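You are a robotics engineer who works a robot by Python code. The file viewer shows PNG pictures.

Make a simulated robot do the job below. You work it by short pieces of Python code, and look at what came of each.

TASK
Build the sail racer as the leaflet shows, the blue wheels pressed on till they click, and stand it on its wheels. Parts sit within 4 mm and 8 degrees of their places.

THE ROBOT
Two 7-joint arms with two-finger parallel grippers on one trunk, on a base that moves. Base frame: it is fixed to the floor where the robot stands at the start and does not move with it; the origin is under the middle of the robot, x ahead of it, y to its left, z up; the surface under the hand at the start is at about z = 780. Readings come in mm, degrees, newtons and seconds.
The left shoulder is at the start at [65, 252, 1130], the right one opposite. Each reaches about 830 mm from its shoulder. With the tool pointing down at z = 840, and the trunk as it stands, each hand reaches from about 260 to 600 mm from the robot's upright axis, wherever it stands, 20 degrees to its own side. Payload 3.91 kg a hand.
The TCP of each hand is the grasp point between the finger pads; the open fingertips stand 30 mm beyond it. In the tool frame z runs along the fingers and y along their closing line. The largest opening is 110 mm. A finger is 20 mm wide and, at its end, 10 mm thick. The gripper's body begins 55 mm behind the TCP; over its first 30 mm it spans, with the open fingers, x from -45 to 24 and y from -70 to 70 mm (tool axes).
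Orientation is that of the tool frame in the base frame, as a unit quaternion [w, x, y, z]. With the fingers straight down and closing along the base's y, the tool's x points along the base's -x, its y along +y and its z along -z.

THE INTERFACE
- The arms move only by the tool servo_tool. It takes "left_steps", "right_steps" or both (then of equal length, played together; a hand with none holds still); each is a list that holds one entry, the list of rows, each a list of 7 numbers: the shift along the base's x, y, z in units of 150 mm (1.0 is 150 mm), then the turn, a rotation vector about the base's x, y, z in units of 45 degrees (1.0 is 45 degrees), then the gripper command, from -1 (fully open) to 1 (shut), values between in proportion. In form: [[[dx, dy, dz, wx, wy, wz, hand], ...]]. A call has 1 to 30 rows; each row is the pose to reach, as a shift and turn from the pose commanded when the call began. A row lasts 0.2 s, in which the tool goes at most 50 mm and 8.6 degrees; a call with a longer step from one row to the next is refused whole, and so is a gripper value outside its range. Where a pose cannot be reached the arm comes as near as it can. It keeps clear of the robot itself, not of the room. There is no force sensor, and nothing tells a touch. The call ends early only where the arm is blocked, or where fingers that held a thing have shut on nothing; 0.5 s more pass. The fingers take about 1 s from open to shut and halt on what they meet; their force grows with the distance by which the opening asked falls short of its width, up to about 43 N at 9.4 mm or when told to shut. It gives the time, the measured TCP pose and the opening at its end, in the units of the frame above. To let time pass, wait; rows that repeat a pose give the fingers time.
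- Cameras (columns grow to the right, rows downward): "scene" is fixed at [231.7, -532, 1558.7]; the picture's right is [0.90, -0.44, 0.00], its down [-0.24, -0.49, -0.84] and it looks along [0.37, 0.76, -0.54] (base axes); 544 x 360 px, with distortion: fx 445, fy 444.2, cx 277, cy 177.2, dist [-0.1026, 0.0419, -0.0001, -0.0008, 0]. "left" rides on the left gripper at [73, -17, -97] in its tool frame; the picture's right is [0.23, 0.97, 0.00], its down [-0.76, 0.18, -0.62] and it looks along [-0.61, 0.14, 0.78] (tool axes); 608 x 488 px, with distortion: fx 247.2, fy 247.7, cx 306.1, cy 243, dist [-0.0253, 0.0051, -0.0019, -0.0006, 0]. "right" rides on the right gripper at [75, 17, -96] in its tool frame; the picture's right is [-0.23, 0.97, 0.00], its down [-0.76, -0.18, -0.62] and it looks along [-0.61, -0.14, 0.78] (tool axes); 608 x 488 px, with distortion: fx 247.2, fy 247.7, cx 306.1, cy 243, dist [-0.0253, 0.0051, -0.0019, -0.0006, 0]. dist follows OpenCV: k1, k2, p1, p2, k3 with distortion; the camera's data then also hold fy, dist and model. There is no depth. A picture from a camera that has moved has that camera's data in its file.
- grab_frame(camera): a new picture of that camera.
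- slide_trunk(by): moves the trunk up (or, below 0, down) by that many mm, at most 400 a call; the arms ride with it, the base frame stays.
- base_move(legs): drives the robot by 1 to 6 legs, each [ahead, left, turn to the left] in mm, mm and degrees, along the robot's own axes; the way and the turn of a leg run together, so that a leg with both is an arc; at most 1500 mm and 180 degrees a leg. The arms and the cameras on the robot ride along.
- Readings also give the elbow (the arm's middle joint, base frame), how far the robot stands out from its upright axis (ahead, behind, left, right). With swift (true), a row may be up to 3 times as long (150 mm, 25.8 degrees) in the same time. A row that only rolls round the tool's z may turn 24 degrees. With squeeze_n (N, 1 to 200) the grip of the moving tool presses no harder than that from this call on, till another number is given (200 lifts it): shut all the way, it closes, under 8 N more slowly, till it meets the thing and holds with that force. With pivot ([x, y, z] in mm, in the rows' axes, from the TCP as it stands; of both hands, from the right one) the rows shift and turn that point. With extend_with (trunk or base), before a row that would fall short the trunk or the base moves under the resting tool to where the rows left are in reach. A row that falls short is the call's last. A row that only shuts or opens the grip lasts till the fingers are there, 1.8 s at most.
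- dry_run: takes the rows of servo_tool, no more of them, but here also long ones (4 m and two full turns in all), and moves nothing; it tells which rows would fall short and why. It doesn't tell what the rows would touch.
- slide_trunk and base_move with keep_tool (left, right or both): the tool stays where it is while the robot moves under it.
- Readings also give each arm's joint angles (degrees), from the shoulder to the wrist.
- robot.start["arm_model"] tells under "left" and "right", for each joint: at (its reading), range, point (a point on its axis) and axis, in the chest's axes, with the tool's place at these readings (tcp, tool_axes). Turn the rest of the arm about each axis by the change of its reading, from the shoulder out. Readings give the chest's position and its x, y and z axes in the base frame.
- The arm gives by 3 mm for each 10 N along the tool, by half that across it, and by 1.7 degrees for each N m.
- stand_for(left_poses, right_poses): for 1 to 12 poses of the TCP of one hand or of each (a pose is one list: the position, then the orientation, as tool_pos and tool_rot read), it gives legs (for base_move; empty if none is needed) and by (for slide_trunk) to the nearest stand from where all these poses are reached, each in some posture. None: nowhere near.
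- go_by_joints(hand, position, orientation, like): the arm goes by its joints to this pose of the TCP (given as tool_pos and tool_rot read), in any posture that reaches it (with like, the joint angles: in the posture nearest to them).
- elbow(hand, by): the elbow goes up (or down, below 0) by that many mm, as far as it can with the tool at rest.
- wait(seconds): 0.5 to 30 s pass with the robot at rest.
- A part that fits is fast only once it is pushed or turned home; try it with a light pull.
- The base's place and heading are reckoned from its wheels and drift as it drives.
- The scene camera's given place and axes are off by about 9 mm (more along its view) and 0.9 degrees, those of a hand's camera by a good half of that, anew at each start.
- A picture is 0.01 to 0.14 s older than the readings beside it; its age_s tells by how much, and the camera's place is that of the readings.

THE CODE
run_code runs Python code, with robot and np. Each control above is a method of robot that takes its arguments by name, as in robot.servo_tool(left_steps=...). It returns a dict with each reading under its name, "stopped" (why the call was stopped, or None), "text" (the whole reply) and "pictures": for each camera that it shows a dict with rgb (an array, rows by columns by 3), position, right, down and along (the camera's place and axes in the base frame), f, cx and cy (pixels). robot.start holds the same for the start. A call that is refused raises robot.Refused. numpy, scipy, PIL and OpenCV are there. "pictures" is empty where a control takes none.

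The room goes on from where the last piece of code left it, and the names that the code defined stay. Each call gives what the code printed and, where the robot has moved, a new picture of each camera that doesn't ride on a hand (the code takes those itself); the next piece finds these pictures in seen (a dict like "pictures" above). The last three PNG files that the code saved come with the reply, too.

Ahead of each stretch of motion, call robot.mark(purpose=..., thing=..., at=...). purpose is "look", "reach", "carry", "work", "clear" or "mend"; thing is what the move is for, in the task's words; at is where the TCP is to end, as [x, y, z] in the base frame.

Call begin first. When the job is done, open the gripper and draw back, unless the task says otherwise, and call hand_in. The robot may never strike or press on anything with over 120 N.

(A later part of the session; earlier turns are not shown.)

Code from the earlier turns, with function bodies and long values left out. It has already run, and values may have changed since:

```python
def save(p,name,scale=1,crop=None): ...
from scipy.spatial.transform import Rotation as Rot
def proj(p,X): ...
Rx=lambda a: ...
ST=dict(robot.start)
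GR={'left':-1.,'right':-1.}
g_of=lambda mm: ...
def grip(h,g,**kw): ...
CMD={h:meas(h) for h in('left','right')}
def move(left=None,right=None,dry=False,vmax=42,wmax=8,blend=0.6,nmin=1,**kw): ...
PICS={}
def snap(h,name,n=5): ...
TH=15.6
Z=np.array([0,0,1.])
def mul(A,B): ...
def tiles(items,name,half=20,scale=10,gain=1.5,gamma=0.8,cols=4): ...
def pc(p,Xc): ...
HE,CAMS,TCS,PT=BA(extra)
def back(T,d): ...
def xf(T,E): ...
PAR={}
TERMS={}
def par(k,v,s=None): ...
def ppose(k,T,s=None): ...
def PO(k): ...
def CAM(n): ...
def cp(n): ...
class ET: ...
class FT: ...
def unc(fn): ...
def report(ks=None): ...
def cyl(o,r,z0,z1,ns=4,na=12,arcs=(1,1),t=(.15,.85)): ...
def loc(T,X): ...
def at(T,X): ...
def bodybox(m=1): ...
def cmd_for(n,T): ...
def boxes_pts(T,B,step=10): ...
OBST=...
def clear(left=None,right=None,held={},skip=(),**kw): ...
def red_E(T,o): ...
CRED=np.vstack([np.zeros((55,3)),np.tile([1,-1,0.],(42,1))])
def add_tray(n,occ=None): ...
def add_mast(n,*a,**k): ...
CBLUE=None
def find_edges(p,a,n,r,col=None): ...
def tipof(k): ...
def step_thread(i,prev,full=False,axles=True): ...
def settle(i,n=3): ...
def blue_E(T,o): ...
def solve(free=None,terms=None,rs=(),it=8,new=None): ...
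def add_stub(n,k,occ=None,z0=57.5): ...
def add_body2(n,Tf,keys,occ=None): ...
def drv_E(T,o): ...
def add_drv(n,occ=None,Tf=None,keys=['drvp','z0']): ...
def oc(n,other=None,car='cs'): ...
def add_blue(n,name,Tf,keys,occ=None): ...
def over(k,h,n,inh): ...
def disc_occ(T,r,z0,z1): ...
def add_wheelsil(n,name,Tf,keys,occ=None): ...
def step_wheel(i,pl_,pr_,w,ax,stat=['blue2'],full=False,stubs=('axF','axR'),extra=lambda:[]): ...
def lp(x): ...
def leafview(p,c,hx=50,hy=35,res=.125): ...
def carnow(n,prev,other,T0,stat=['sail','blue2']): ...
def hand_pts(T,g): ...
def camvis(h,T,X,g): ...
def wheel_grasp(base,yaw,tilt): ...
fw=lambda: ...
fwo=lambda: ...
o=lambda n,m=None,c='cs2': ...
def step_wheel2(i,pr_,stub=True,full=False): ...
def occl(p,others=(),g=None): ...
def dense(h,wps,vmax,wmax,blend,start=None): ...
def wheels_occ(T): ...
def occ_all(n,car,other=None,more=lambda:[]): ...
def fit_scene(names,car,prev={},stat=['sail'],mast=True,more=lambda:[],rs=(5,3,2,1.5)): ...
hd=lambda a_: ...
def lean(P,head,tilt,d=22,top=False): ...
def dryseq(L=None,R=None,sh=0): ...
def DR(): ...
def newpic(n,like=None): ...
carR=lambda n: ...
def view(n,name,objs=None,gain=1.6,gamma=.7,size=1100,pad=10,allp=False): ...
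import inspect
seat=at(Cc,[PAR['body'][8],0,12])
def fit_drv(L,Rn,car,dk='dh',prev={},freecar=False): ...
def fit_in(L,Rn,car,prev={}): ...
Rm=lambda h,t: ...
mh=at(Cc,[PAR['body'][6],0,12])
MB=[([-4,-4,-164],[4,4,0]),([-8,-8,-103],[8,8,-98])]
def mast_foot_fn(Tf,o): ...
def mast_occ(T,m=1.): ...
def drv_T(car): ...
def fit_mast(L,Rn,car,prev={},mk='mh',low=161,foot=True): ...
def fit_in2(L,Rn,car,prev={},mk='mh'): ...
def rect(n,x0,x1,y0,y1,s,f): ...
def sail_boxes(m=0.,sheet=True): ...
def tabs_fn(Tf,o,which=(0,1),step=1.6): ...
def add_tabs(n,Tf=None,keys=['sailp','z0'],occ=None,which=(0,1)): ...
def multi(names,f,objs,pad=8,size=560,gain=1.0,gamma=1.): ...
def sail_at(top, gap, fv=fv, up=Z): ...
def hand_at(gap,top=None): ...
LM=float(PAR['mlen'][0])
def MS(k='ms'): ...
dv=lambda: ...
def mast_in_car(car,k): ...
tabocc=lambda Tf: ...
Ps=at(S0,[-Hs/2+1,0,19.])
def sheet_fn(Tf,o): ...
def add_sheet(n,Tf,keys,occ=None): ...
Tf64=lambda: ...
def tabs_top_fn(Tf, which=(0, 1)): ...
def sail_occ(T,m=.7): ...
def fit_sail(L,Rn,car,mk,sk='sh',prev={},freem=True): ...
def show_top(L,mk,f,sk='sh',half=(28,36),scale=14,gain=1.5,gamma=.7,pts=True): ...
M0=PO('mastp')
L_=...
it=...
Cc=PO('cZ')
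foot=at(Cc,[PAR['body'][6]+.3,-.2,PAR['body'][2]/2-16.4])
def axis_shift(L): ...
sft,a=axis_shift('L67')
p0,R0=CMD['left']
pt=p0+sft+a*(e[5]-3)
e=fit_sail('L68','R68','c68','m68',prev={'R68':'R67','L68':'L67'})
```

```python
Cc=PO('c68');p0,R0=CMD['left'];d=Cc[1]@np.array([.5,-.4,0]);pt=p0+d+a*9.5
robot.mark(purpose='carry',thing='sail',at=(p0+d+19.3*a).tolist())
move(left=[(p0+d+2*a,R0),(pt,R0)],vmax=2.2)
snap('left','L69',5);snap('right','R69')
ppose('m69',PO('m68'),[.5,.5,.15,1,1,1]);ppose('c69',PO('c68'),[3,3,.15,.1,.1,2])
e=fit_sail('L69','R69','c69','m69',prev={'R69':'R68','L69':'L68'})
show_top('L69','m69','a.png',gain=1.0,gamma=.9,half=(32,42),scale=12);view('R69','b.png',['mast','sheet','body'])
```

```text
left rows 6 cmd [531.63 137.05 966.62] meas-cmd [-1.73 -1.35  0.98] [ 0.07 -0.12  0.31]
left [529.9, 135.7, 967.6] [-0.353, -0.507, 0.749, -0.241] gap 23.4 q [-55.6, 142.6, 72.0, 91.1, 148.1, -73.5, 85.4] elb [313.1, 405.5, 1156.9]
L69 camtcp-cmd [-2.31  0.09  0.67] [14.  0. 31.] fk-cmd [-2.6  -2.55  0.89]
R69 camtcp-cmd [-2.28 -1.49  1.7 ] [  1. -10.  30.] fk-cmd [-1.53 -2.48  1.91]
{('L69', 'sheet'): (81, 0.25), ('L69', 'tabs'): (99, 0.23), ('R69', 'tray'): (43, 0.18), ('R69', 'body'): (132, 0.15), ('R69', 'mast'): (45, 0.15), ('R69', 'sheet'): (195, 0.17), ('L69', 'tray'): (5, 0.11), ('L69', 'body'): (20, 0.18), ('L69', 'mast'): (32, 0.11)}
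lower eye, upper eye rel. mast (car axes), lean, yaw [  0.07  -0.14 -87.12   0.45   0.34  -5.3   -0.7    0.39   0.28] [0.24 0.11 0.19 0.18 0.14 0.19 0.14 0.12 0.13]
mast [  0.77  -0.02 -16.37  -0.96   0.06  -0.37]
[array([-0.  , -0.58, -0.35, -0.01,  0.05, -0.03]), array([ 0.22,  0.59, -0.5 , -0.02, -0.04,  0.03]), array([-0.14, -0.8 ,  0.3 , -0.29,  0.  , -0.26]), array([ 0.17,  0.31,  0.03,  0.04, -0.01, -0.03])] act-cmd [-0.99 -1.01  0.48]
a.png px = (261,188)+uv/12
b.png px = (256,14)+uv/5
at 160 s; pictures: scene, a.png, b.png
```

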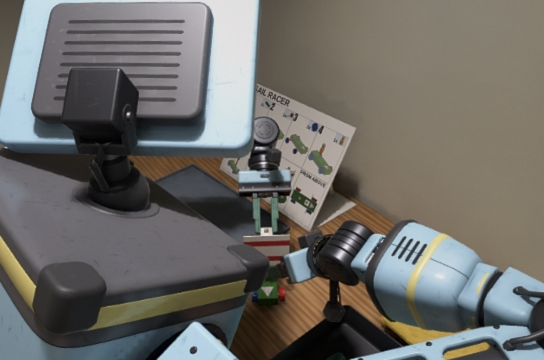

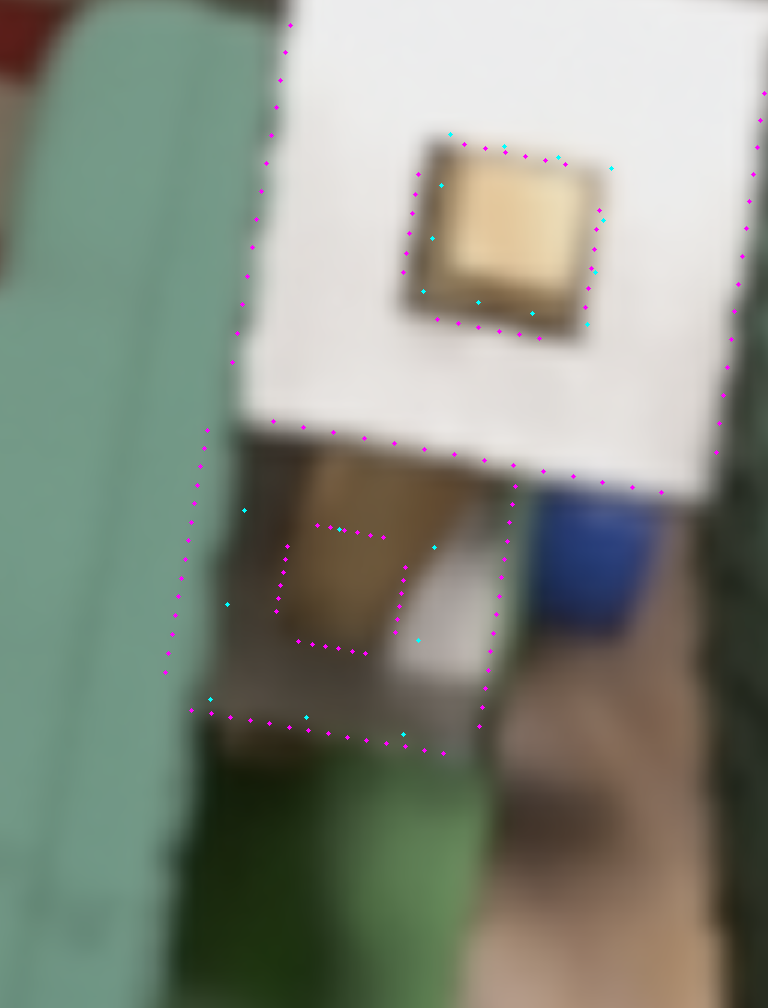

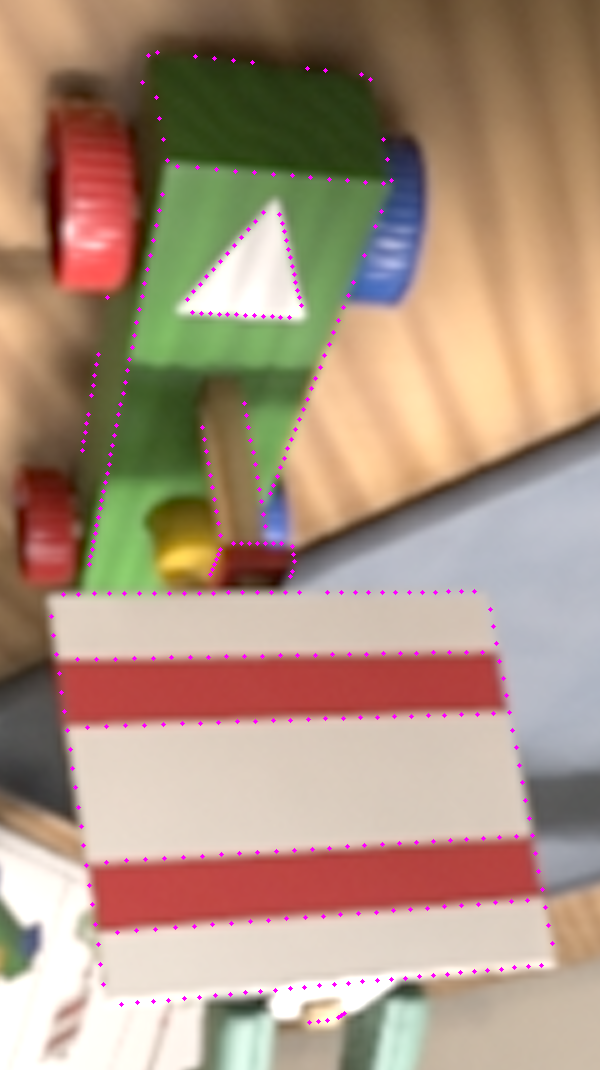

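```python
Cc=PO('c69');p0,R0=CMD['left'];pt=p0+Cc[1]@np.array([.3,0,0])+a*(PAR['mast'][2]+e[2]+.2)
robot.mark(purpose='carry',thing='sail',at=pt.tolist())
move(left=[(pt,R0)],vmax=3)
snap('left','L70',5);snap('right','R70')
ppose('m70',PO('m69'),[.5,.5,.15,1,1,1]);ppose('c70',PO('c69'),[3,3,.15,.1,.1,2])
e=fit_sail('L70','R70','c70','m70',prev={'R70':'R69','L70':'L69'})
show_top('L70','m70','a.png',gain=1.0,gamma=.9,half=(32,42),scale=12);view('R70','b.png',['mast','sheet','body'])
# way out
p0,R0=CMD['left'];ST70=mul(PO('t_L70'),PO('sh'));OBST['sail']=boxes_pts(ST70,sail_boxes());OBST['mast']=boxes_pts(MS('m70'),MB)
Rf=lean(Ps,-112,66,top=True)[1];pf=p0+110*hd(62)+35*Z
w3=[(back((p0,R0),35)[0],R0,None,2),(pf,Rf,-1)]
GR_=GR['left'];GR['left']=g_of(50);clear(left=w3);GR['left']=GR_;r=move(left=w3,dry=True)
cam=mul((pf,Rf),HE['left']);print(pc(PICS['L70'],np.array([loc(cam,X) for X in(MS('m70')[0],mh,at(Cc,[-75,0,-12]),seat)]))*2)
```

```text
left rows 6 cmd [531.44 136.67 955.49] meas-cmd [-2.94 -2.67  1.01] [ 0.11 -0.09  0.18]
left [528.5, 134.0, 956.5] [-0.353, -0.506, 0.749, -0.24] gap 23.4 q [-56.5, 142.9, 71.5, 90.9, 147.7, -72.7, 84.6] elb [315.2, 404.3, 1152.1]
L70 camtcp-cmd [-2.6  -1.08  0.53] [13.  5. 36.] fk-cmd [-2.62 -3.22  1.78]
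R70 camtcp-cmd [-2.29 -1.59  1.7 ] [  1. -11.  30.] fk-cmd [-1.7  -2.44  2.09]
{('L70', 'sheet'): (81, 0.26), ('L70', 'tabs'): (81, 0.14), ('R70', 'tray'): (44, 0.16), ('R70', 'body'): (127, 0.16), ('R70', 'mast'): (32, 0.15), ('R70', 'sheet'): (196, 0.18), ('L70', 'tray'): (5, 0.13), ('L70', 'body'): (21, 0.16), ('L70', 'mast'): (40, 0.13)}
lower eye, upper eye rel. mast (car axes), lean, yaw [  0.69  -0.15 -98.06   0.76  -0.19 -16.24  -0.75   0.39   0.24] [0.27 0.11 0.22 0.16 0.09 0.22 0.14 0.12 0.13]
mast [  0.39  -0.33 -16.33  -0.8    0.41  -0.36]
[array([ 0.65, -0.09, -0.06, -0.06,  0.01, -0.01]), array([ 0.06,  0.37, -0.77,  0.01, -0.04,  0.01]), array([-0.14, -0.8 ,  0.3 , -0.29, -0.01, -0.26]), array([-0.14, -0.55,  0.02,  0.04, -0.02,  0.01])] act-cmd [-1.09 -1.77  0.71]
a.png px = (261,188)+uv/12
b.png px = (255,14)+uv/5
{'hands': [100, 107, 122, 143, 169, 193, 206], 'left-mast': (21, 0), 'left-sail': (13, 0)}
dry 10 every row is in reach
[[655.47 262.84]
 [601.36 436.58]
 [540.74 563.63]
 [576.01 488.58]]
at 162 s; pictures: scene, a.png, b.png
```

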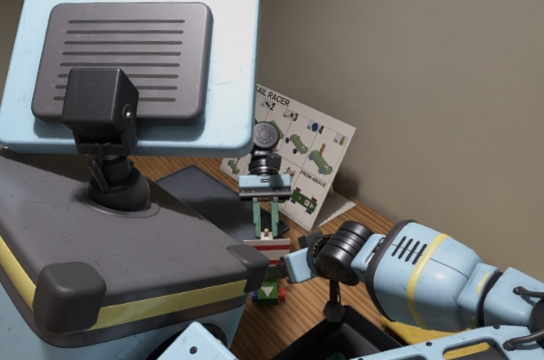

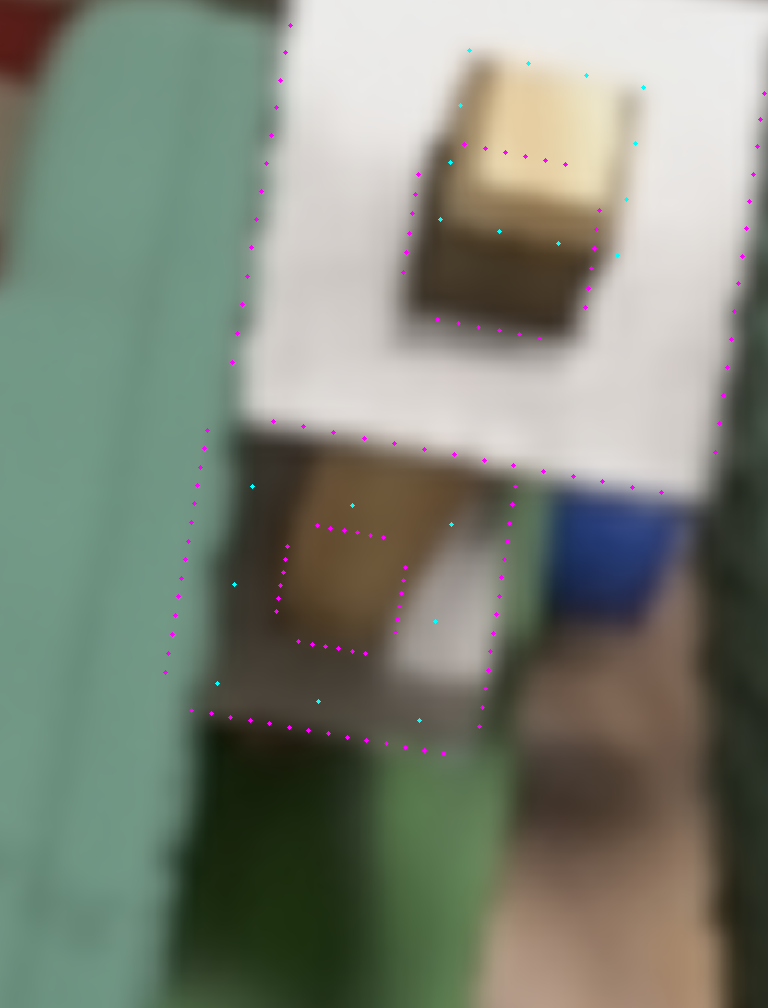

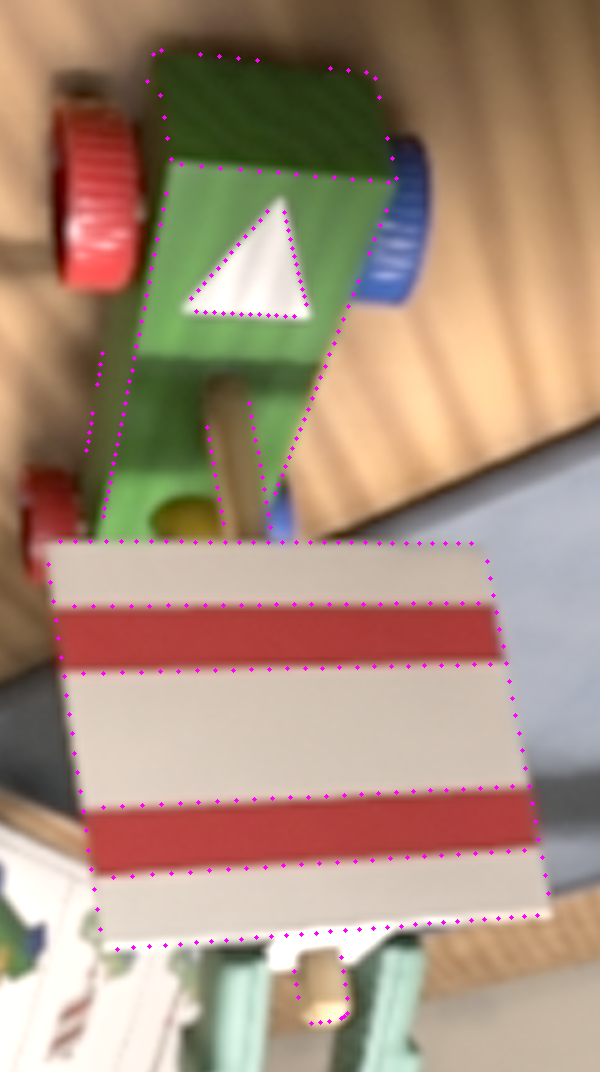

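```python
pf=p0+130*hd(64)+35*Z;w3=[(back((p0,R0),35)[0],R0,g_of(56),2),(pf,Rf,g_of(90))]
wr=[(CMD['right'][0]-35*hd(85),CMD['right'][1])]
r=move(left=w3,right=wr,dry=True);assert 'every row' in r['text']
robot.mark(purpose='clear',thing='sail',at=pf.tolist())
grip('left',g_of(42))
assert ST['left_finger_gap']>35
move(left=w3,right=wr,vmax=30)
snap('left','L71',6);snap('right','R71',6)
save(PICS['L71'],'a.png',2);save(PICS['R71'],'b.png',2)
```

```text
dry 8 every row is in reach
left [530.2, 134.4, 955.3] [-0.355, -0.507, 0.748, -0.238] gap 42.6 q [-56.5, 143.0, 71.3, 90.7, 147.7, -72.9, 84.8] elb [315.2, 404.3, 1152.1]
left rows 8 cmd [554.9  264.54 990.49] meas-cmd [-1.7   0.06  0.01] [-0.07  0.03  0.2 ]
right rows 8 cmd [531.93 -61.6  986.29] meas-cmd [-1.93 -2.5   0.21] [-0.03  0.02  0.25]
left [553.2, 264.6, 990.5] [-0.406, -0.56, 0.624, -0.364] gap 89.7 q [-61.5, 133.3, 76.1, 72.7, 161.0, -86.1, 78.5] elb [267.0, 436.5, 1130.7]
right [530.0, -64.1, 986.5] [-0.266, 0.664, -0.643, -0.275] gap 88.7 q [139.9, 52.6, -117.4, 138.7, 77.0, -30.3, 21.0] elb [569.9, -490.6, 1206.9]
L71 camtcp-cmd [-1.25  0.76 -0.67] [13. 21. 20.] fk-cmd [-2.08 -1.12  0.4 ]
R71 camtcp-cmd [-2.94 -3.09  0.21] [ -5. -19.  32.] fk-cmd [-1.95 -3.26  0.94]
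at 164 s; pictures: scene, a.png, b.png
```

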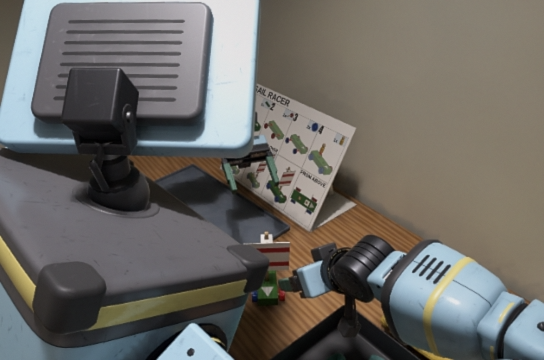

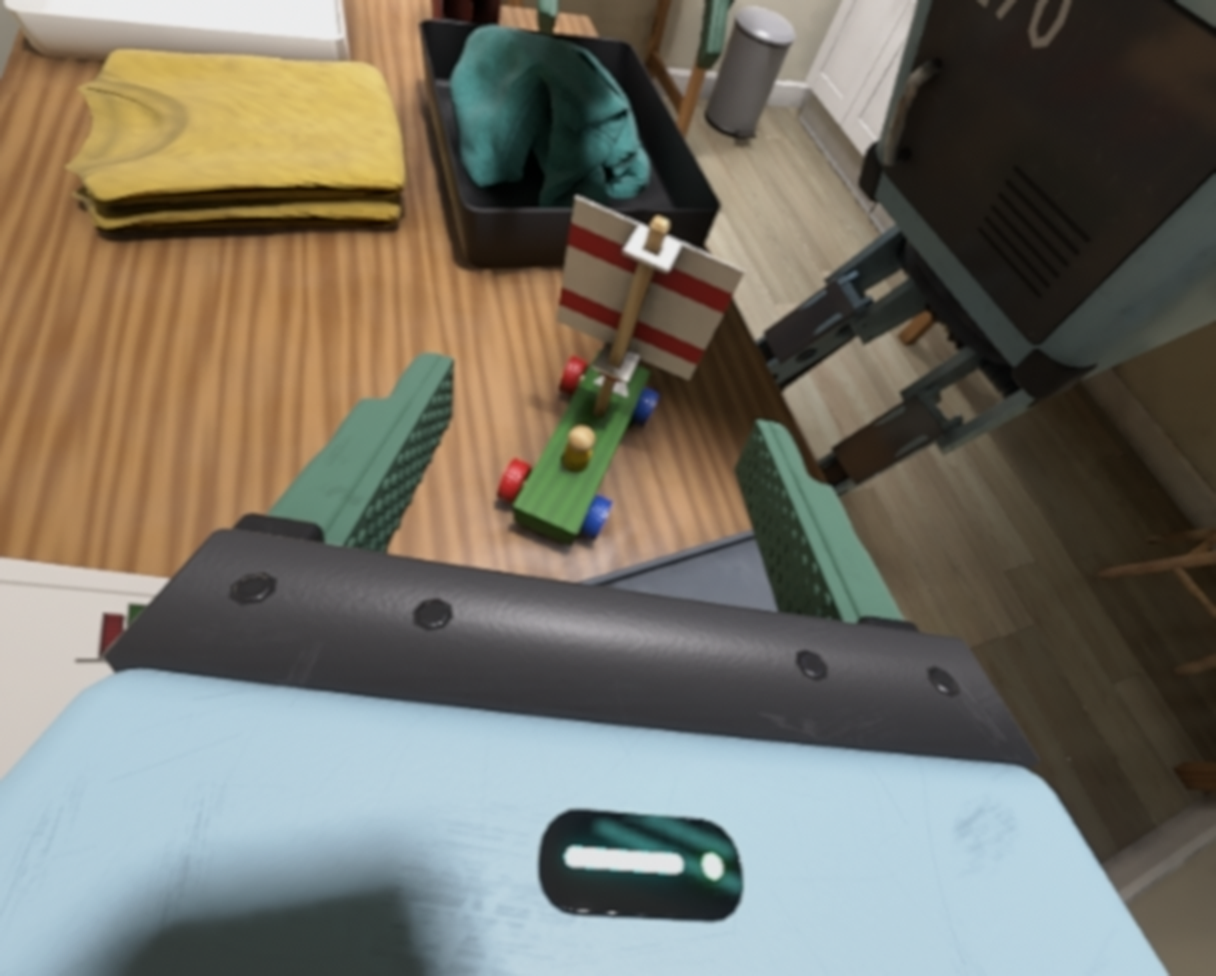

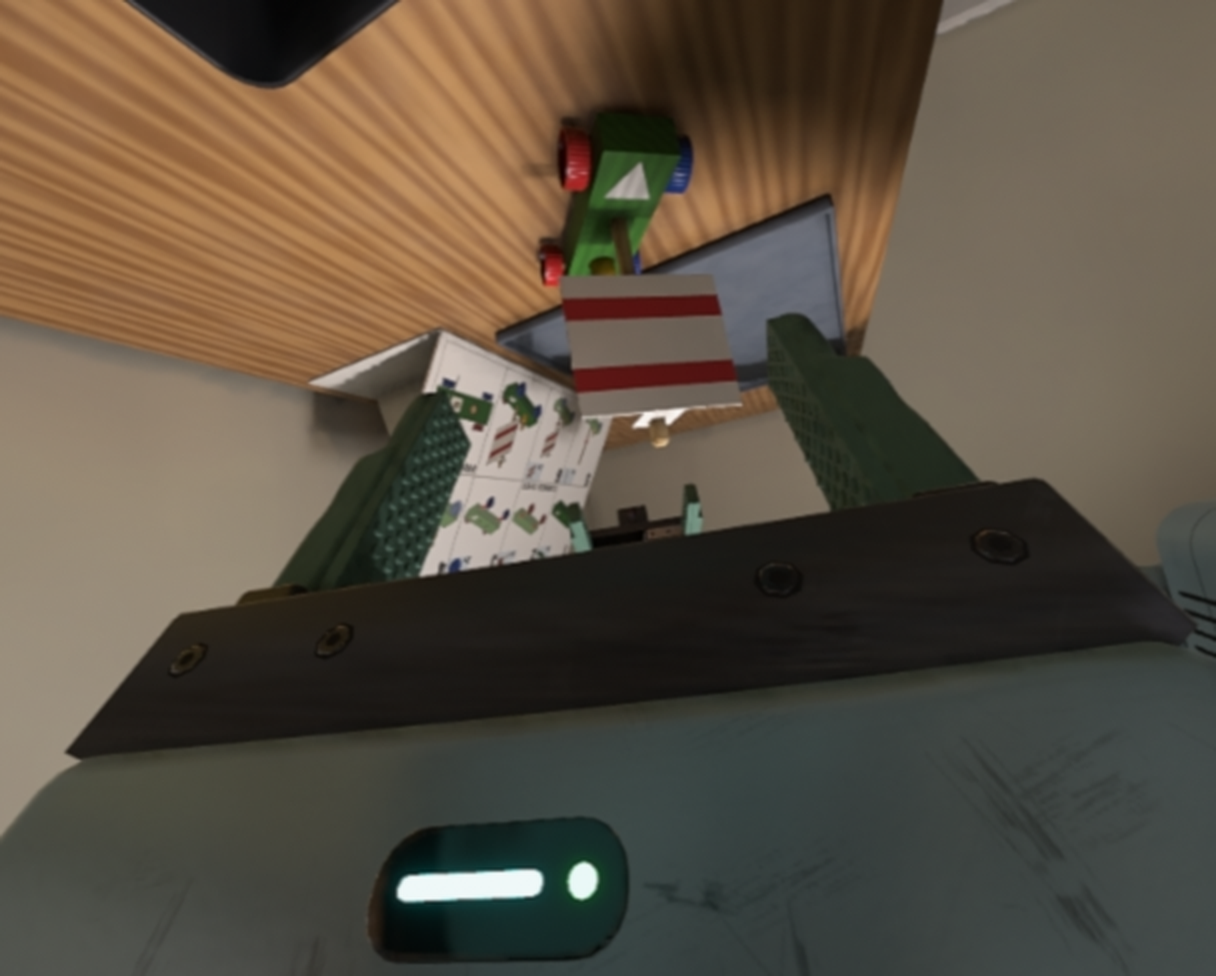

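```python
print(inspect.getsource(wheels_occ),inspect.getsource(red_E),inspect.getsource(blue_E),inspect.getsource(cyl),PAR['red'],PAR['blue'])
def fit_final(L,Rn,tag,C0,M0,S0_):
    c,m,s,dk='c'+tag,'m'+tag,'s'+tag,'d'+tag
    ppose(c,C0,[5,5,.2,.15,.15,2]);ppose(m,M0,[2,2,.5,3,3,3]);ppose(s,S0_,[5,5,3,4,4,6]);ppose(dk,drv_T(c),[2,2,2,3,3,1])
    for n in(L,Rn):newpic(n)
    dv=lambda:disc_occ(drv_T(c),10.5,9,46);ts=['t_'+L,'t_'+Rn];k1=[];k2=[]
    for n,ot in((L,Rn),(Rn,L)):
        o1,o2=occ_all(n,c,ot,lambda:mast_occ(MS(m),2)+dv()+sail_occ(PO(s),3));k1+=add_tray(n,o1)+add_body2(n,lambda:PO(c),[c],o2)
    solve(ts+[c],rs=(4,2.5,1.5),new=k1)
    TERMS[('inhole',tag)]=FT(lambda:mast_in_car(c,m)[:2]/.4,[c,m])
    for n in(L,Rn):k2+=add_sheet(n,lambda:PO(s),[s],lambda:mast_occ(MS(m),2))
    solve([s],rs=(5,3,2,1.5),new=k2)
    TERMS[(L,'tabs')]=ET(L,tabs_top_fn(lambda:PO(s)),[s,'tab','sail'],lambda:mast_occ(MS(m),1.5),sig=.4);k2.append((L,'tabs'))
    for n in(L,Rn):k2+=add_mast(n,lambda:dv()+sail_occ(PO(s),1.),lambda:MS(m),[m],142)
    k2+=add_drv(L,lambda:[(PO(c),bodybox(1.))],lambda:PO(dk),[dk])
    solve([m,s,dk],rs=(4,2.5,1.5),new=k2);solve(ts+[c,m,s,dk],rs=(1.5,),new=k1+k2);report(k1+k2)
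    print('car',PO(c)[0],PAR[c]);print('mast foot, lean, yaw',*unc(lambda:mast_in_car(c,m)))
    def f():
        D=PO(c)[1].T@PO(s)[1];return np.r_[loc(PO(c),at(PO(s),[0,0,PAR['tab'][4]]))-[PAR['body'][6],0,PAR['body'][2]/2-16.4+LM-98.05+PAR['sail'][1]/2],np.degrees(-D[:2,0]),np.degrees(np.arctan2(-D[1,2],-D[0,2]))]
    print('sail centre off its place, lean, yaw',*unc(f));print('driver',loc(drv_T(c),at(PO(dk),[0,0,25]))-[0,0,25],np.degrees((PO(c)[1].T@PO(dk)[1])[:2,2]))
fit_final('L71','R71','71',PO('c70'),PO('m70'),ST70)
view('L71','a.png',['mast','sheet','body','tabs','drv'],1.2,.8,pad=16);view('R71','b.png',['mast','sheet','body'],pad=16)
```

```text
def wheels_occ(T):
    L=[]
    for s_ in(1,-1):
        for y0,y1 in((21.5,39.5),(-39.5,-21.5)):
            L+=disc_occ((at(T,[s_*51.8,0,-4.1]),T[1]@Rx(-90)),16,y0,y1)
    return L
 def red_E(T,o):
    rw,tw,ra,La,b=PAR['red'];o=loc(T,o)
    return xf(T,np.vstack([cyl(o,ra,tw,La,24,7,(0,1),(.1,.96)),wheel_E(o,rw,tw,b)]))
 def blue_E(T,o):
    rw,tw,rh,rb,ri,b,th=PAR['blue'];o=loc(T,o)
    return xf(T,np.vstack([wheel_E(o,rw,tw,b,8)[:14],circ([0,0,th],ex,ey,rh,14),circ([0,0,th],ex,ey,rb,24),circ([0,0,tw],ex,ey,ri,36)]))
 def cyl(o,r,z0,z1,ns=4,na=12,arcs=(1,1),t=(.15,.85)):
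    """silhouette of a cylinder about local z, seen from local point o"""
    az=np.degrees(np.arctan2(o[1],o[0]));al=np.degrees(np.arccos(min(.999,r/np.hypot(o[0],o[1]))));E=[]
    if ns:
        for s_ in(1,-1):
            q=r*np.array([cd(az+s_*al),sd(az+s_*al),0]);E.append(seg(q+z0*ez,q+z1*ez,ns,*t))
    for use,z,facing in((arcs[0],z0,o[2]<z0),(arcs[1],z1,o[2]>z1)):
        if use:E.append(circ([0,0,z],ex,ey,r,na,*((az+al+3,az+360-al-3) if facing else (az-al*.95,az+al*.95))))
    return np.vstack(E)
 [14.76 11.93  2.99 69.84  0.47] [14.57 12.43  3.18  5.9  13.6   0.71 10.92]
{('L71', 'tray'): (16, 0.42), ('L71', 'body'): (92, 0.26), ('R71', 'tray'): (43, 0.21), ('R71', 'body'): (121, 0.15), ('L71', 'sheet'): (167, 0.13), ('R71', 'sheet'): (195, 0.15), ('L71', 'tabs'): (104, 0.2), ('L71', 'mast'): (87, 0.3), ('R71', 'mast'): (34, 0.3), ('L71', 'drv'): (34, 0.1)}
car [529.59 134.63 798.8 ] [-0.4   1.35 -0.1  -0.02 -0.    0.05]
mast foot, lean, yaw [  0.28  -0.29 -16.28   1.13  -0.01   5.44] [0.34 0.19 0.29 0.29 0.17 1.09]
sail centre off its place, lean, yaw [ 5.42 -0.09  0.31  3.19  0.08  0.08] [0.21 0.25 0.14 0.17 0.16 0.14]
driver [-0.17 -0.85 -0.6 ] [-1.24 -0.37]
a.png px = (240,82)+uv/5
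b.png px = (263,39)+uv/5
at 164 s; pictures: a.png, b.png
```

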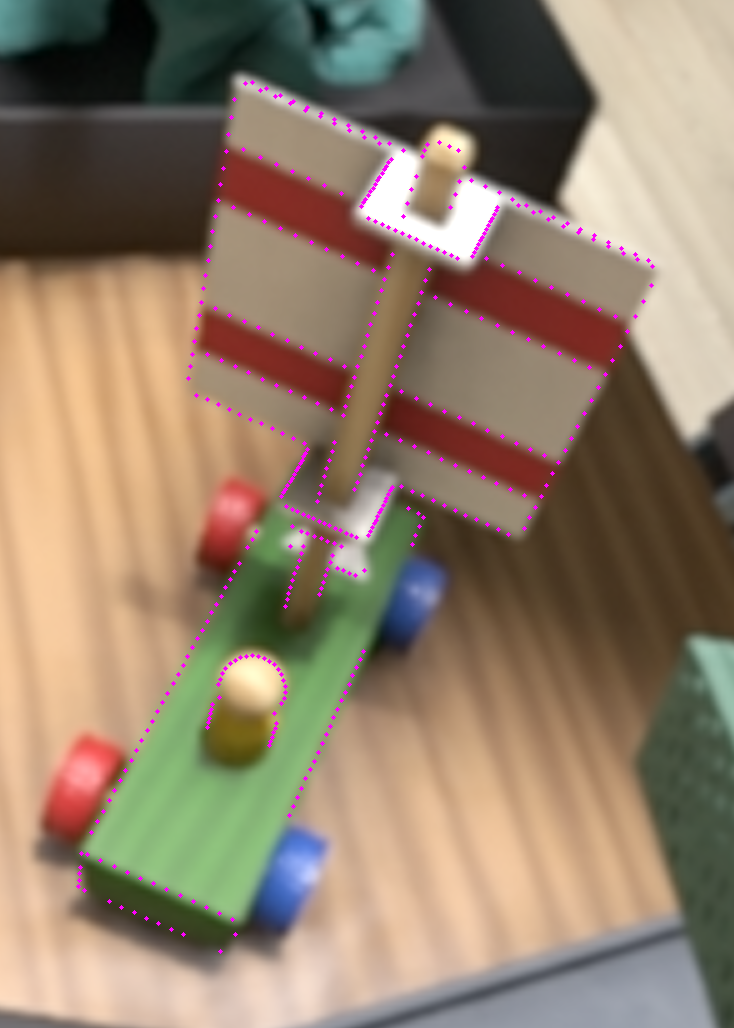

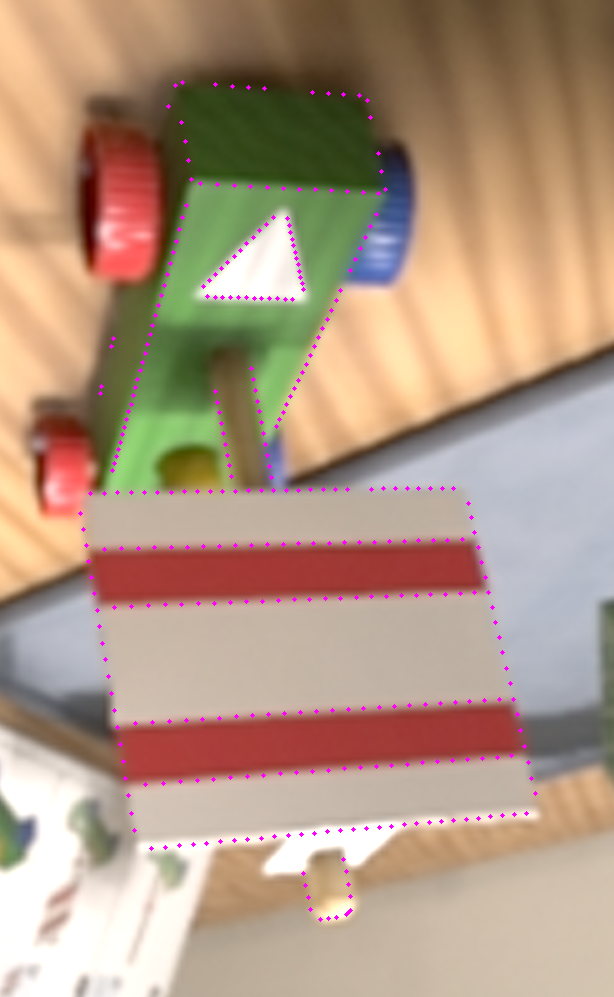

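```python
Cc=PO('c71');upS=-PO('s71')[1][:,0];ft=at(Cc,[PAR['body'][6]-.3,-.2,PAR['body'][2]/2-16.4])
M0=(ft,Rot.align_vectors([upS],[PO('m70')[1][:,2]])[0].as_matrix()@PO('m70')[1])
fit_final('L71','R71','71',Cc,M0,PO('s71'))
view('L71','a.png',['mast','tabs'],1.2,.8,pad=16)
# wheels: lateral place of each wheel's inner face
def wheel_T(car,k,sx,sy):
    R=PO(car)[1]@Rx(-90*sy);return at(PO(car),[sx*51.8,sy*PAR[k][0],-3.6]),R
for nm,sx,sy in(('wFr',1,1),('wRr',-1,1),('wFb',1,-1),('wRb',-1,-1)):
    par(nm,np.array([24.]),[4.]);r_,t_=(PAR['red'][:2] if sy>0 else PAR['blue'][:2]);ks=[]
    for n in('L71','R71'):
        o=loc(wheel_T('c71',nm,sx,sy),CAM(n)[0]);E=cyl(o,r_-.3,0,t_,4,14)
        TERMS[(n,nm)]=ET(n,lambda nm=nm,sx=sx,sy=sy,E=E:xf(wheel_T('c71',nm,sx,sy),E),[nm],lambda:[(PO('c71'),bodybox(1.2))]+sail_occ(PO('s71'),2),sig=.4);TERMS[(n,nm)].col=CRED if sy>0 else CBLUE;ks.append((n,nm))
    print(nm,solve([nm],rs=(3,2,1.5),new=ks),PAR[nm])
view('L71','b.png',['wFr','wRr','wFb','wRb'],1.4,.8)
```

```text
{('L71', 'tray'): (16, 0.4), ('L71', 'body'): (94, 0.25), ('R71', 'tray'): (42, 0.18), ('R71', 'body'): (122, 0.14), ('L71', 'sheet'): (167, 0.12), ('R71', 'sheet'): (195, 0.14), ('L71', 'tabs'): (103, 0.21), ('L71', 'mast'): (81, 0.27), ('R71', 'mast'): (34, 0.2), ('L71', 'drv'): (34, 0.11)}
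car [529.55 134.7  798.69] [-0.04  0.07 -0.11  0.03 -0.01 -0.  ]
mast foot, lean, yaw [  0.01  -0.27 -15.83   2.52   0.22   5.56] [0.36 0.19 0.29 0.28 0.17 1.08]
sail centre off its place, lean, yaw [ 5.42 -0.05  0.27  3.16  0.11  0.11] [0.21 0.25 0.14 0.17 0.16 0.14]
driver [-0.52 -0.87 -0.31] [-0.6 -0.2]
a.png px = (273,83)+uv/8
Traceback (most recent call last):
  File "code42", line 3, in solve
    def solve(free=None,terms=None,rs=(),it=8,new=None): return _solve(free,terms,rs,it,new)
                                                                ~~~~~~^^^^^^^^^^^^^^^^^^^^^^
  File "code22", line 35, in solve
    if isinstance(t,ET) and (t.m is None or (r and (new is None or k in new))): t.measure(r or 1.5)
                                                                                ~~~~~~~~~^^^^^^^^^^
  File "code25", line 19, in _measure
    p=PICS[s.n];E=s.E();a,s.nn=pe(p,E);s.m,w=find_edges(p,a,s.nn,r,getattr(s,'col',None));ci=inv(CAM(s.n))
                                             ~~~~~~~~~~^^^^^^^^^^^^^^^^^^^^^^^^^^^^^^^^^^
  File "code35", line 9, in find_edges
    c=np.broadcast_to(np.array(col,float),(len(a),3));use=np.abs(c).sum(1)>0;J=(I*c[:,None]).sum(2);ra=np.abs(c).max(1)==2
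ValueError: operands could not be broadcast together with remapped shapes [original->remapped]: (97,3)  and requested shape (36,3)
at 164 s; pictures: a.png
```

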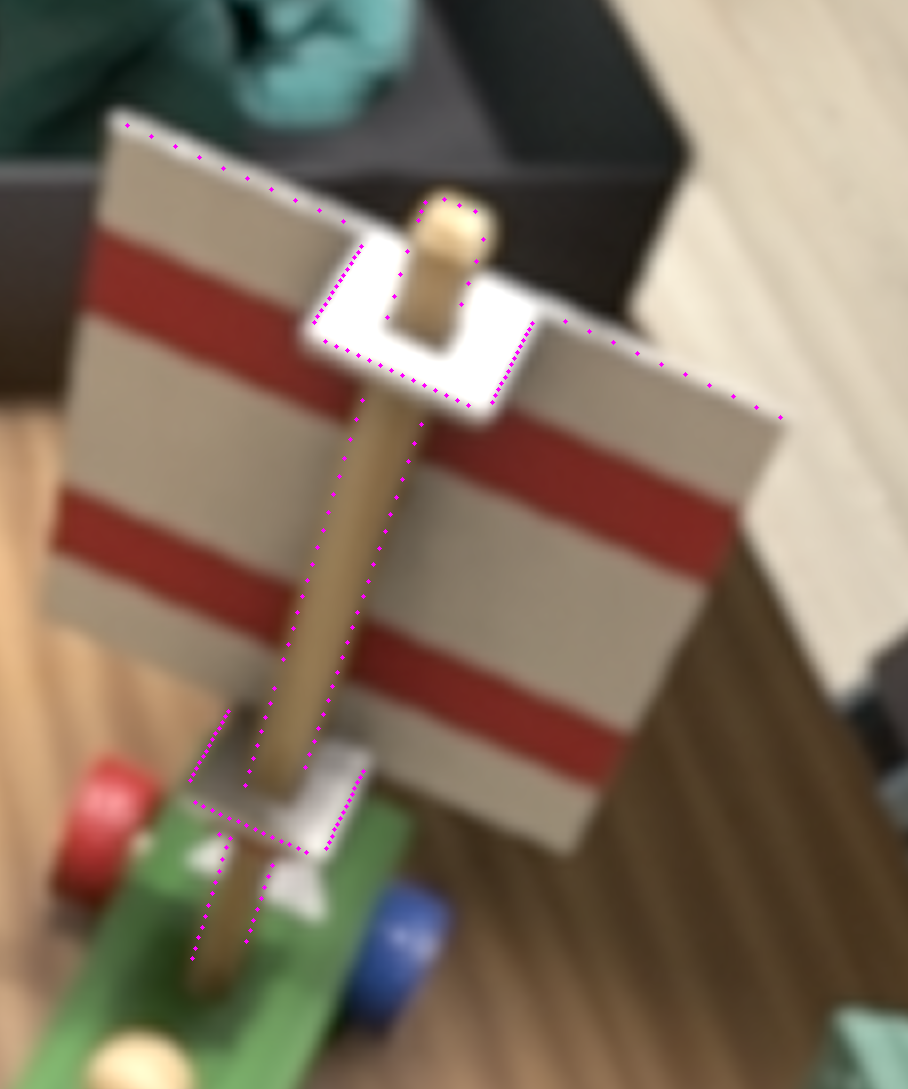

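```python
print(np.unique(CRED,axis=0),np.unique(CBLUE,axis=0))
for k in [k for k in TERMS if k[1] in('wFr','wRr','wFb','wRb')]:del TERMS[k]
def fit_wheels(names,car,sk):
  for nm,sx,sy in(('wFr',1,1),('wRr',-1,1),('wFb',1,-1),('wRb',-1,-1)):
    for k in [k for k in TERMS if k[1]==nm]:del TERMS[k]
    par(nm,np.array([24.]),[4.]);r_,t_=(PAR['red'][:2] if sy>0 else PAR['blue'][:2]);ks=[]
    for n in names:
        o=loc(wheel_T(car,nm,sx,sy),CAM(n)[0]);E=cyl(o,r_-.3,0,t_,4,14)
        TERMS[(n,nm)]=ET(n,lambda nm=nm,sx=sx,sy=sy,E=E:xf(wheel_T(car,nm,sx,sy),E),[nm],lambda:[(PO(car),bodybox(1.2))]+sail_occ(PO(sk),2),sig=.4);TERMS[(n,nm)].col=[2,-2,0] if sy>0 else [-2,0,2];ks.append((n,nm))
    print(nm,solve([nm],rs=(3,2,1.5),new=ks),PAR[nm])
fit_wheels(('L71','R71'),'c71','s71')
view('L71','a.png',['wFr','wRr','wFb','wRb'],1.4,.8);view('R71','b.png',['wFr','wRr','wFb','wRb'],1.4,.8)
rect('L49',10,110,35,110,10,'c.png')
```

```text
Traceback (most recent call last):
  File "code127", line 2, in <module>
    print(np.unique(CRED,axis=0),np.unique(CBLUE,axis=0))
                                 ~~~~~~~~~^^^^^^^^^^^^^^
numpy.exceptions.AxisError: axis 0 is out of bounds for array of dimension 0
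at 164 s; pictures: none, as the robot has not moved
```

```python
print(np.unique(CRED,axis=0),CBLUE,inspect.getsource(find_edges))
def fit_wheels(names,car,sk):
  for nm,sx,sy in(('wFr',1,1),('wRr',-1,1),('wFb',1,-1),('wRb',-1,-1)):
    for k in [k for k in TERMS if k[1]==nm]:del TERMS[k]
    par(nm,np.array([24.]),[4.]);r_,t_=(PAR['red'][:2] if sy>0 else PAR['blue'][:2]);ks=[]
    for n in names:
        o=loc(wheel_T(car,nm,sx,sy),CAM(n)[0]);E=cyl(o,r_-.3,0,t_,4,14)
        TERMS[(n,nm)]=ET(n,lambda nm=nm,sx=sx,sy=sy,E=E:xf(wheel_T(car,nm,sx,sy),E),[nm],lambda:[(PO(car),bodybox(1.2))]+sail_occ(PO(sk),2),sig=.4);TERMS[(n,nm)].col=[1,-1,0] if sy>0 else [-1,0,1];ks.append((n,nm))
    print(nm,solve([nm],rs=(3,2,1.5),new=ks),PAR[nm])
fit_wheels(('L71','R71'),'c71','s71')
view('L71','a.png',['wFr','wRr','wFb','wRb'],1.4,.8);view('R71','b.png',['wFr','wRr','wFb','wRb'],1.4,.8)
rect('L49',5,105,20,110,10,'c.png')
```

```text
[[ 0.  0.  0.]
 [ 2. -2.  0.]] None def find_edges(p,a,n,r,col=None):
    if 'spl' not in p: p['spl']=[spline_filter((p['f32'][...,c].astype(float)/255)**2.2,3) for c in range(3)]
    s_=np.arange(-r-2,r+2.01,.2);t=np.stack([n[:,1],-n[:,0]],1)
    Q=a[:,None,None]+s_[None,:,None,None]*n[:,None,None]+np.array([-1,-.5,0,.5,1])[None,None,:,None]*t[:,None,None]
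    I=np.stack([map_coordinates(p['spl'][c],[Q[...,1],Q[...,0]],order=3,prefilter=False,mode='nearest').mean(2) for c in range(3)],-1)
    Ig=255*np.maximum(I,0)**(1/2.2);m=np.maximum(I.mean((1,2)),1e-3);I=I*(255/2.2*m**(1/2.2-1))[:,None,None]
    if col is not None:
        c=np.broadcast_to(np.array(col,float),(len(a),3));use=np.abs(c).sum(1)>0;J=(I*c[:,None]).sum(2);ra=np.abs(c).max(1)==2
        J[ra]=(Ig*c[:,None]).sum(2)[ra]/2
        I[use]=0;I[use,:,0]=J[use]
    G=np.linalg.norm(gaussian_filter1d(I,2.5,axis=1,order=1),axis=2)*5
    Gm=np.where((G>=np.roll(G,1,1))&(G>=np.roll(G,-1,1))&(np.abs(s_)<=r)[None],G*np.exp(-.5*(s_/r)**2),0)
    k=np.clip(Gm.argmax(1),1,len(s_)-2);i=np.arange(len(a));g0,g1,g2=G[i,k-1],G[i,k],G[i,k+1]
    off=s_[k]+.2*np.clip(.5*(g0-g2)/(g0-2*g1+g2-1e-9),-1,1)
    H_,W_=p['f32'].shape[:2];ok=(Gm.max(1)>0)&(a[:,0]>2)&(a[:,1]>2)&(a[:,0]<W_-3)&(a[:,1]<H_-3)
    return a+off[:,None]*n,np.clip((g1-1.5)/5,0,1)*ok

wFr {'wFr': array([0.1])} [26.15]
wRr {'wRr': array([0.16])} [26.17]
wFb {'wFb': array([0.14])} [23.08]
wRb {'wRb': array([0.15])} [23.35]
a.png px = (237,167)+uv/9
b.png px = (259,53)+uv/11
at 164 s; pictures: a.png, b.png, c.png
```

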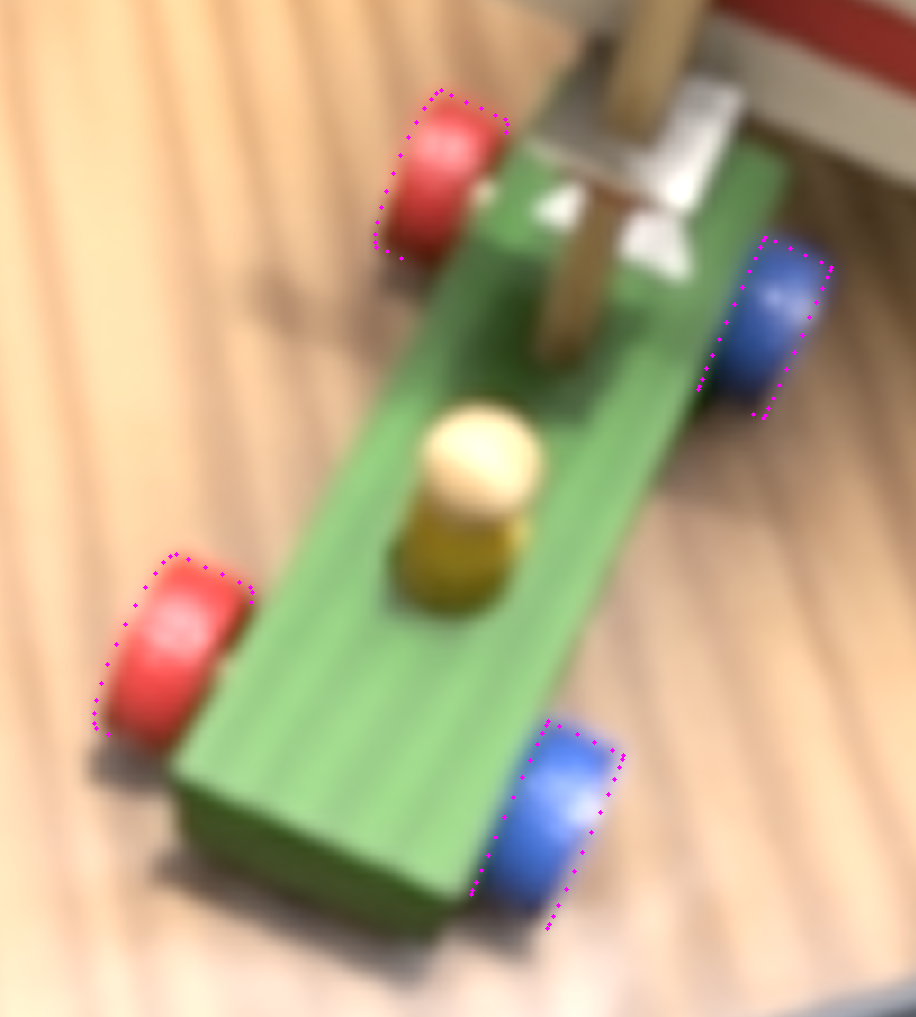

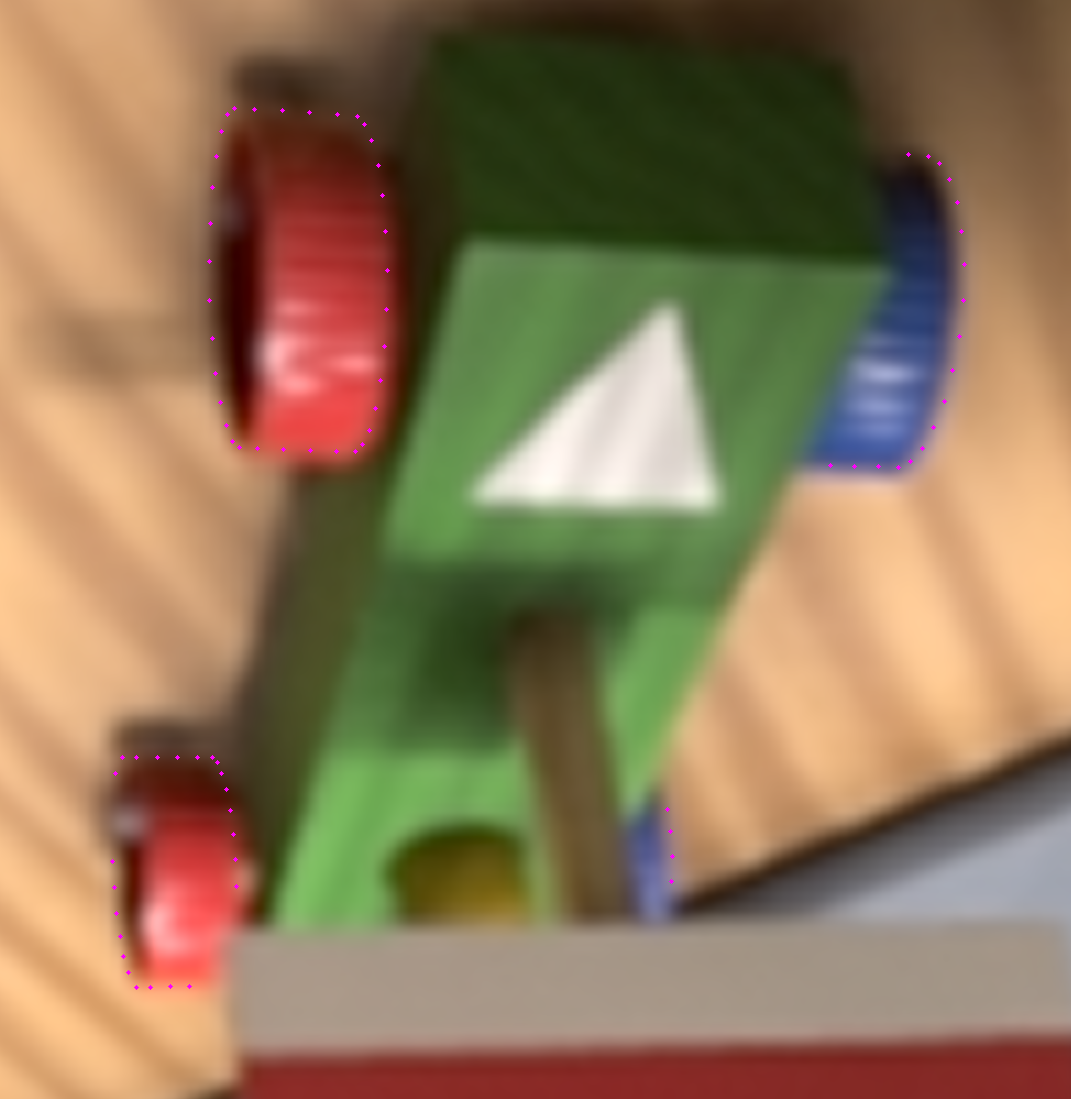

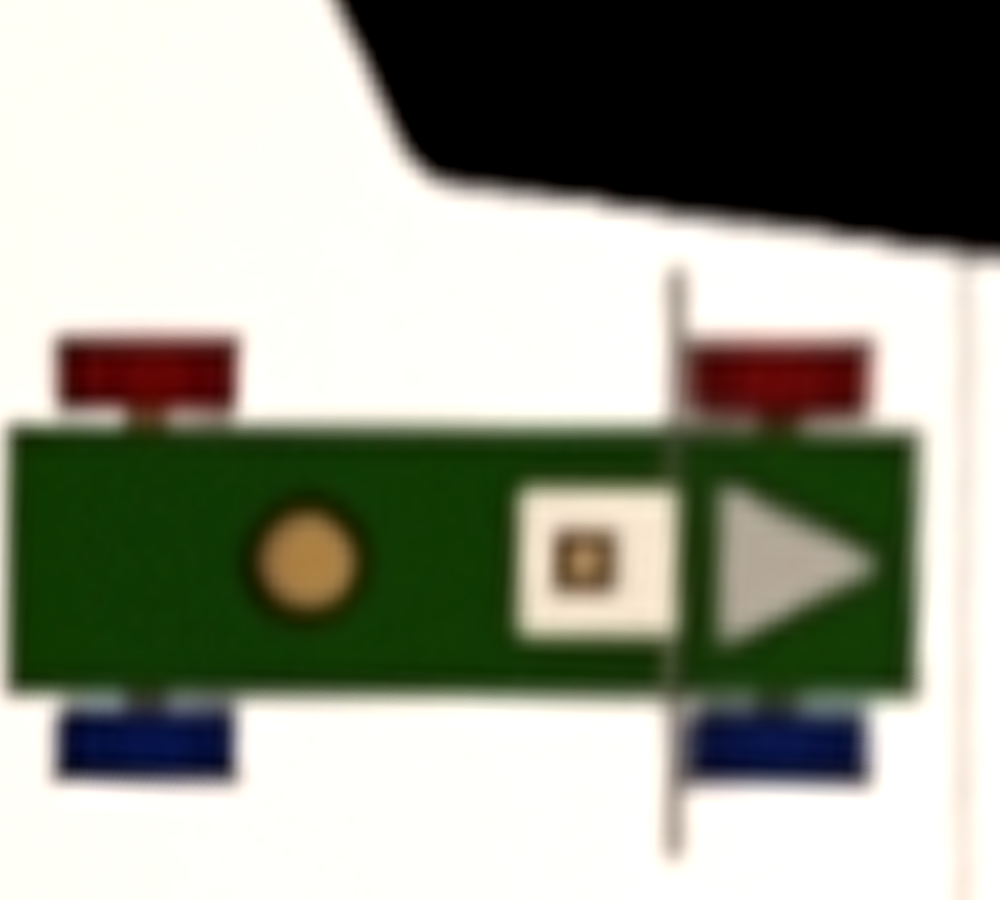

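```python
Cc=PO('c71');fv=Cc[1][:,0]*[1,1,0];fv/=np.linalg.norm(fv);hdn=np.degrees(np.arctan2(-fv[1],-fv[0]))-TH
Rp=lean(Ps,hdn,45)[1];obs3=CMD['right']
def push_pose(dx):
    tip=at(Cc,[PAR['body'][6]+PAR['tab'][4]+dx,0,PAR['body'][2]/2-16.4+137]);return cmd_for('R71',(tip-Rp@np.array([-10,0,29.]),Rp))
OBST['sail']=boxes_pts(PO('s71'),sail_boxes());OBST['mast']=boxes_pts(MS('m71'),MB)
wa=[push_pose(45)+(g_of(18),),push_pose(17)+(g_of(18),)]
clear(right=wa);r=move(right=wa+[push_pose(-6)],dry=True);assert 'every row' in r['text']
robot.mark(purpose='mend',thing='mast and sail',at=push_pose(-6)[0].tolist())
move(right=wa+[push_pose(-6)+(g_of(18),9)],vmax=30)
snap('left','L72',5);snap('right','R72',5)
def tiltT(T,deg):
    Rr=Rot.from_rotvec(np.radians(deg)*Cc[1][:,1]).as_matrix();c=at(Cc,[PAR['body'][6],0,4]);return c+Rr@(T[0]-c),Rr@T[1]
Mup=(ft,Rot.align_vectors([PO('m71')[1][:,2]],[PO('m70')[1][:,2]])[0].as_matrix()@PO('m70')[1])
fit_final('L72','R72','72',Cc,tiltT(Mup,-4.6),tiltT(PO('s71'),-5.2))
view('L72','a.png',['mast','sheet','body','tabs'],1.2,.8,pad=25);view('R72','b.png',['mast','sheet','body'],pad=16)
```

```text
{'hands': [254, 243, 223, 203, 183, 164, 153], 'right-mast': (21, 6), 'right-sail': (8, 6)}
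dry 7 every row is in reach
right rows 16 cmd [509.19  82.71 945.12] meas-cmd [-0.69 -1.41  0.78] [-0.15 -0.21  0.34]
right [508.5, 81.3, 945.9] [0.317, -0.518, 0.766, 0.213] gap 18.3 q [120.8, 19.3, -103.3, 126.9, 40.9, -60.6, 76.2] elb [621.6, -299.9, 1145.1]
L72 camtcp-cmd [-1.2   0.43 -0.75] [21. 21. 14.] fk-cmd [-2.03 -1.45  0.11]
R72 camtcp-cmd [-2.79 -2.61 -0.67] [-24. -27.  36.] fk-cmd [-1.76 -2.78  0.52]
{('L72', 'tray'): (16, 0.34), ('L72', 'body'): (78, 0.25), ('R72', 'tray'): (78, 0.08), ('R72', 'body'): (54, 0.14), ('L72', 'sheet'): (166, 0.09), ('R72', 'sheet'): (148, 0.22), ('L72', 'tabs'): (114, 0.13), ('L72', 'mast'): (72, 0.27), ('R72', 'mast'): (27, 0.21), ('L72', 'drv'): (33, 0.1)}
car [529.45 134.84 798.72] [-0.1   0.14  0.03 -0.05 -0.01 -0.15]
mast foot, lean, yaw [ -0.05  -0.2  -16.86  -2.87   0.08   1.41] [0.37 0.12 0.36 0.28 0.16 1.01]
sail centre off its place, lean, yaw [-6.31 -0.15  0.12 -3.23  0.14  0.13] [0.21 0.25 0.16 0.17 0.16 0.13]
driver [-0.17 -0.66 -0.64] [-0.17 -0.23]
a.png px = (231,81)+uv/5
b.png px = (202,0)+uv/4
at 168 s; pictures: scene, a.png, b.png
```

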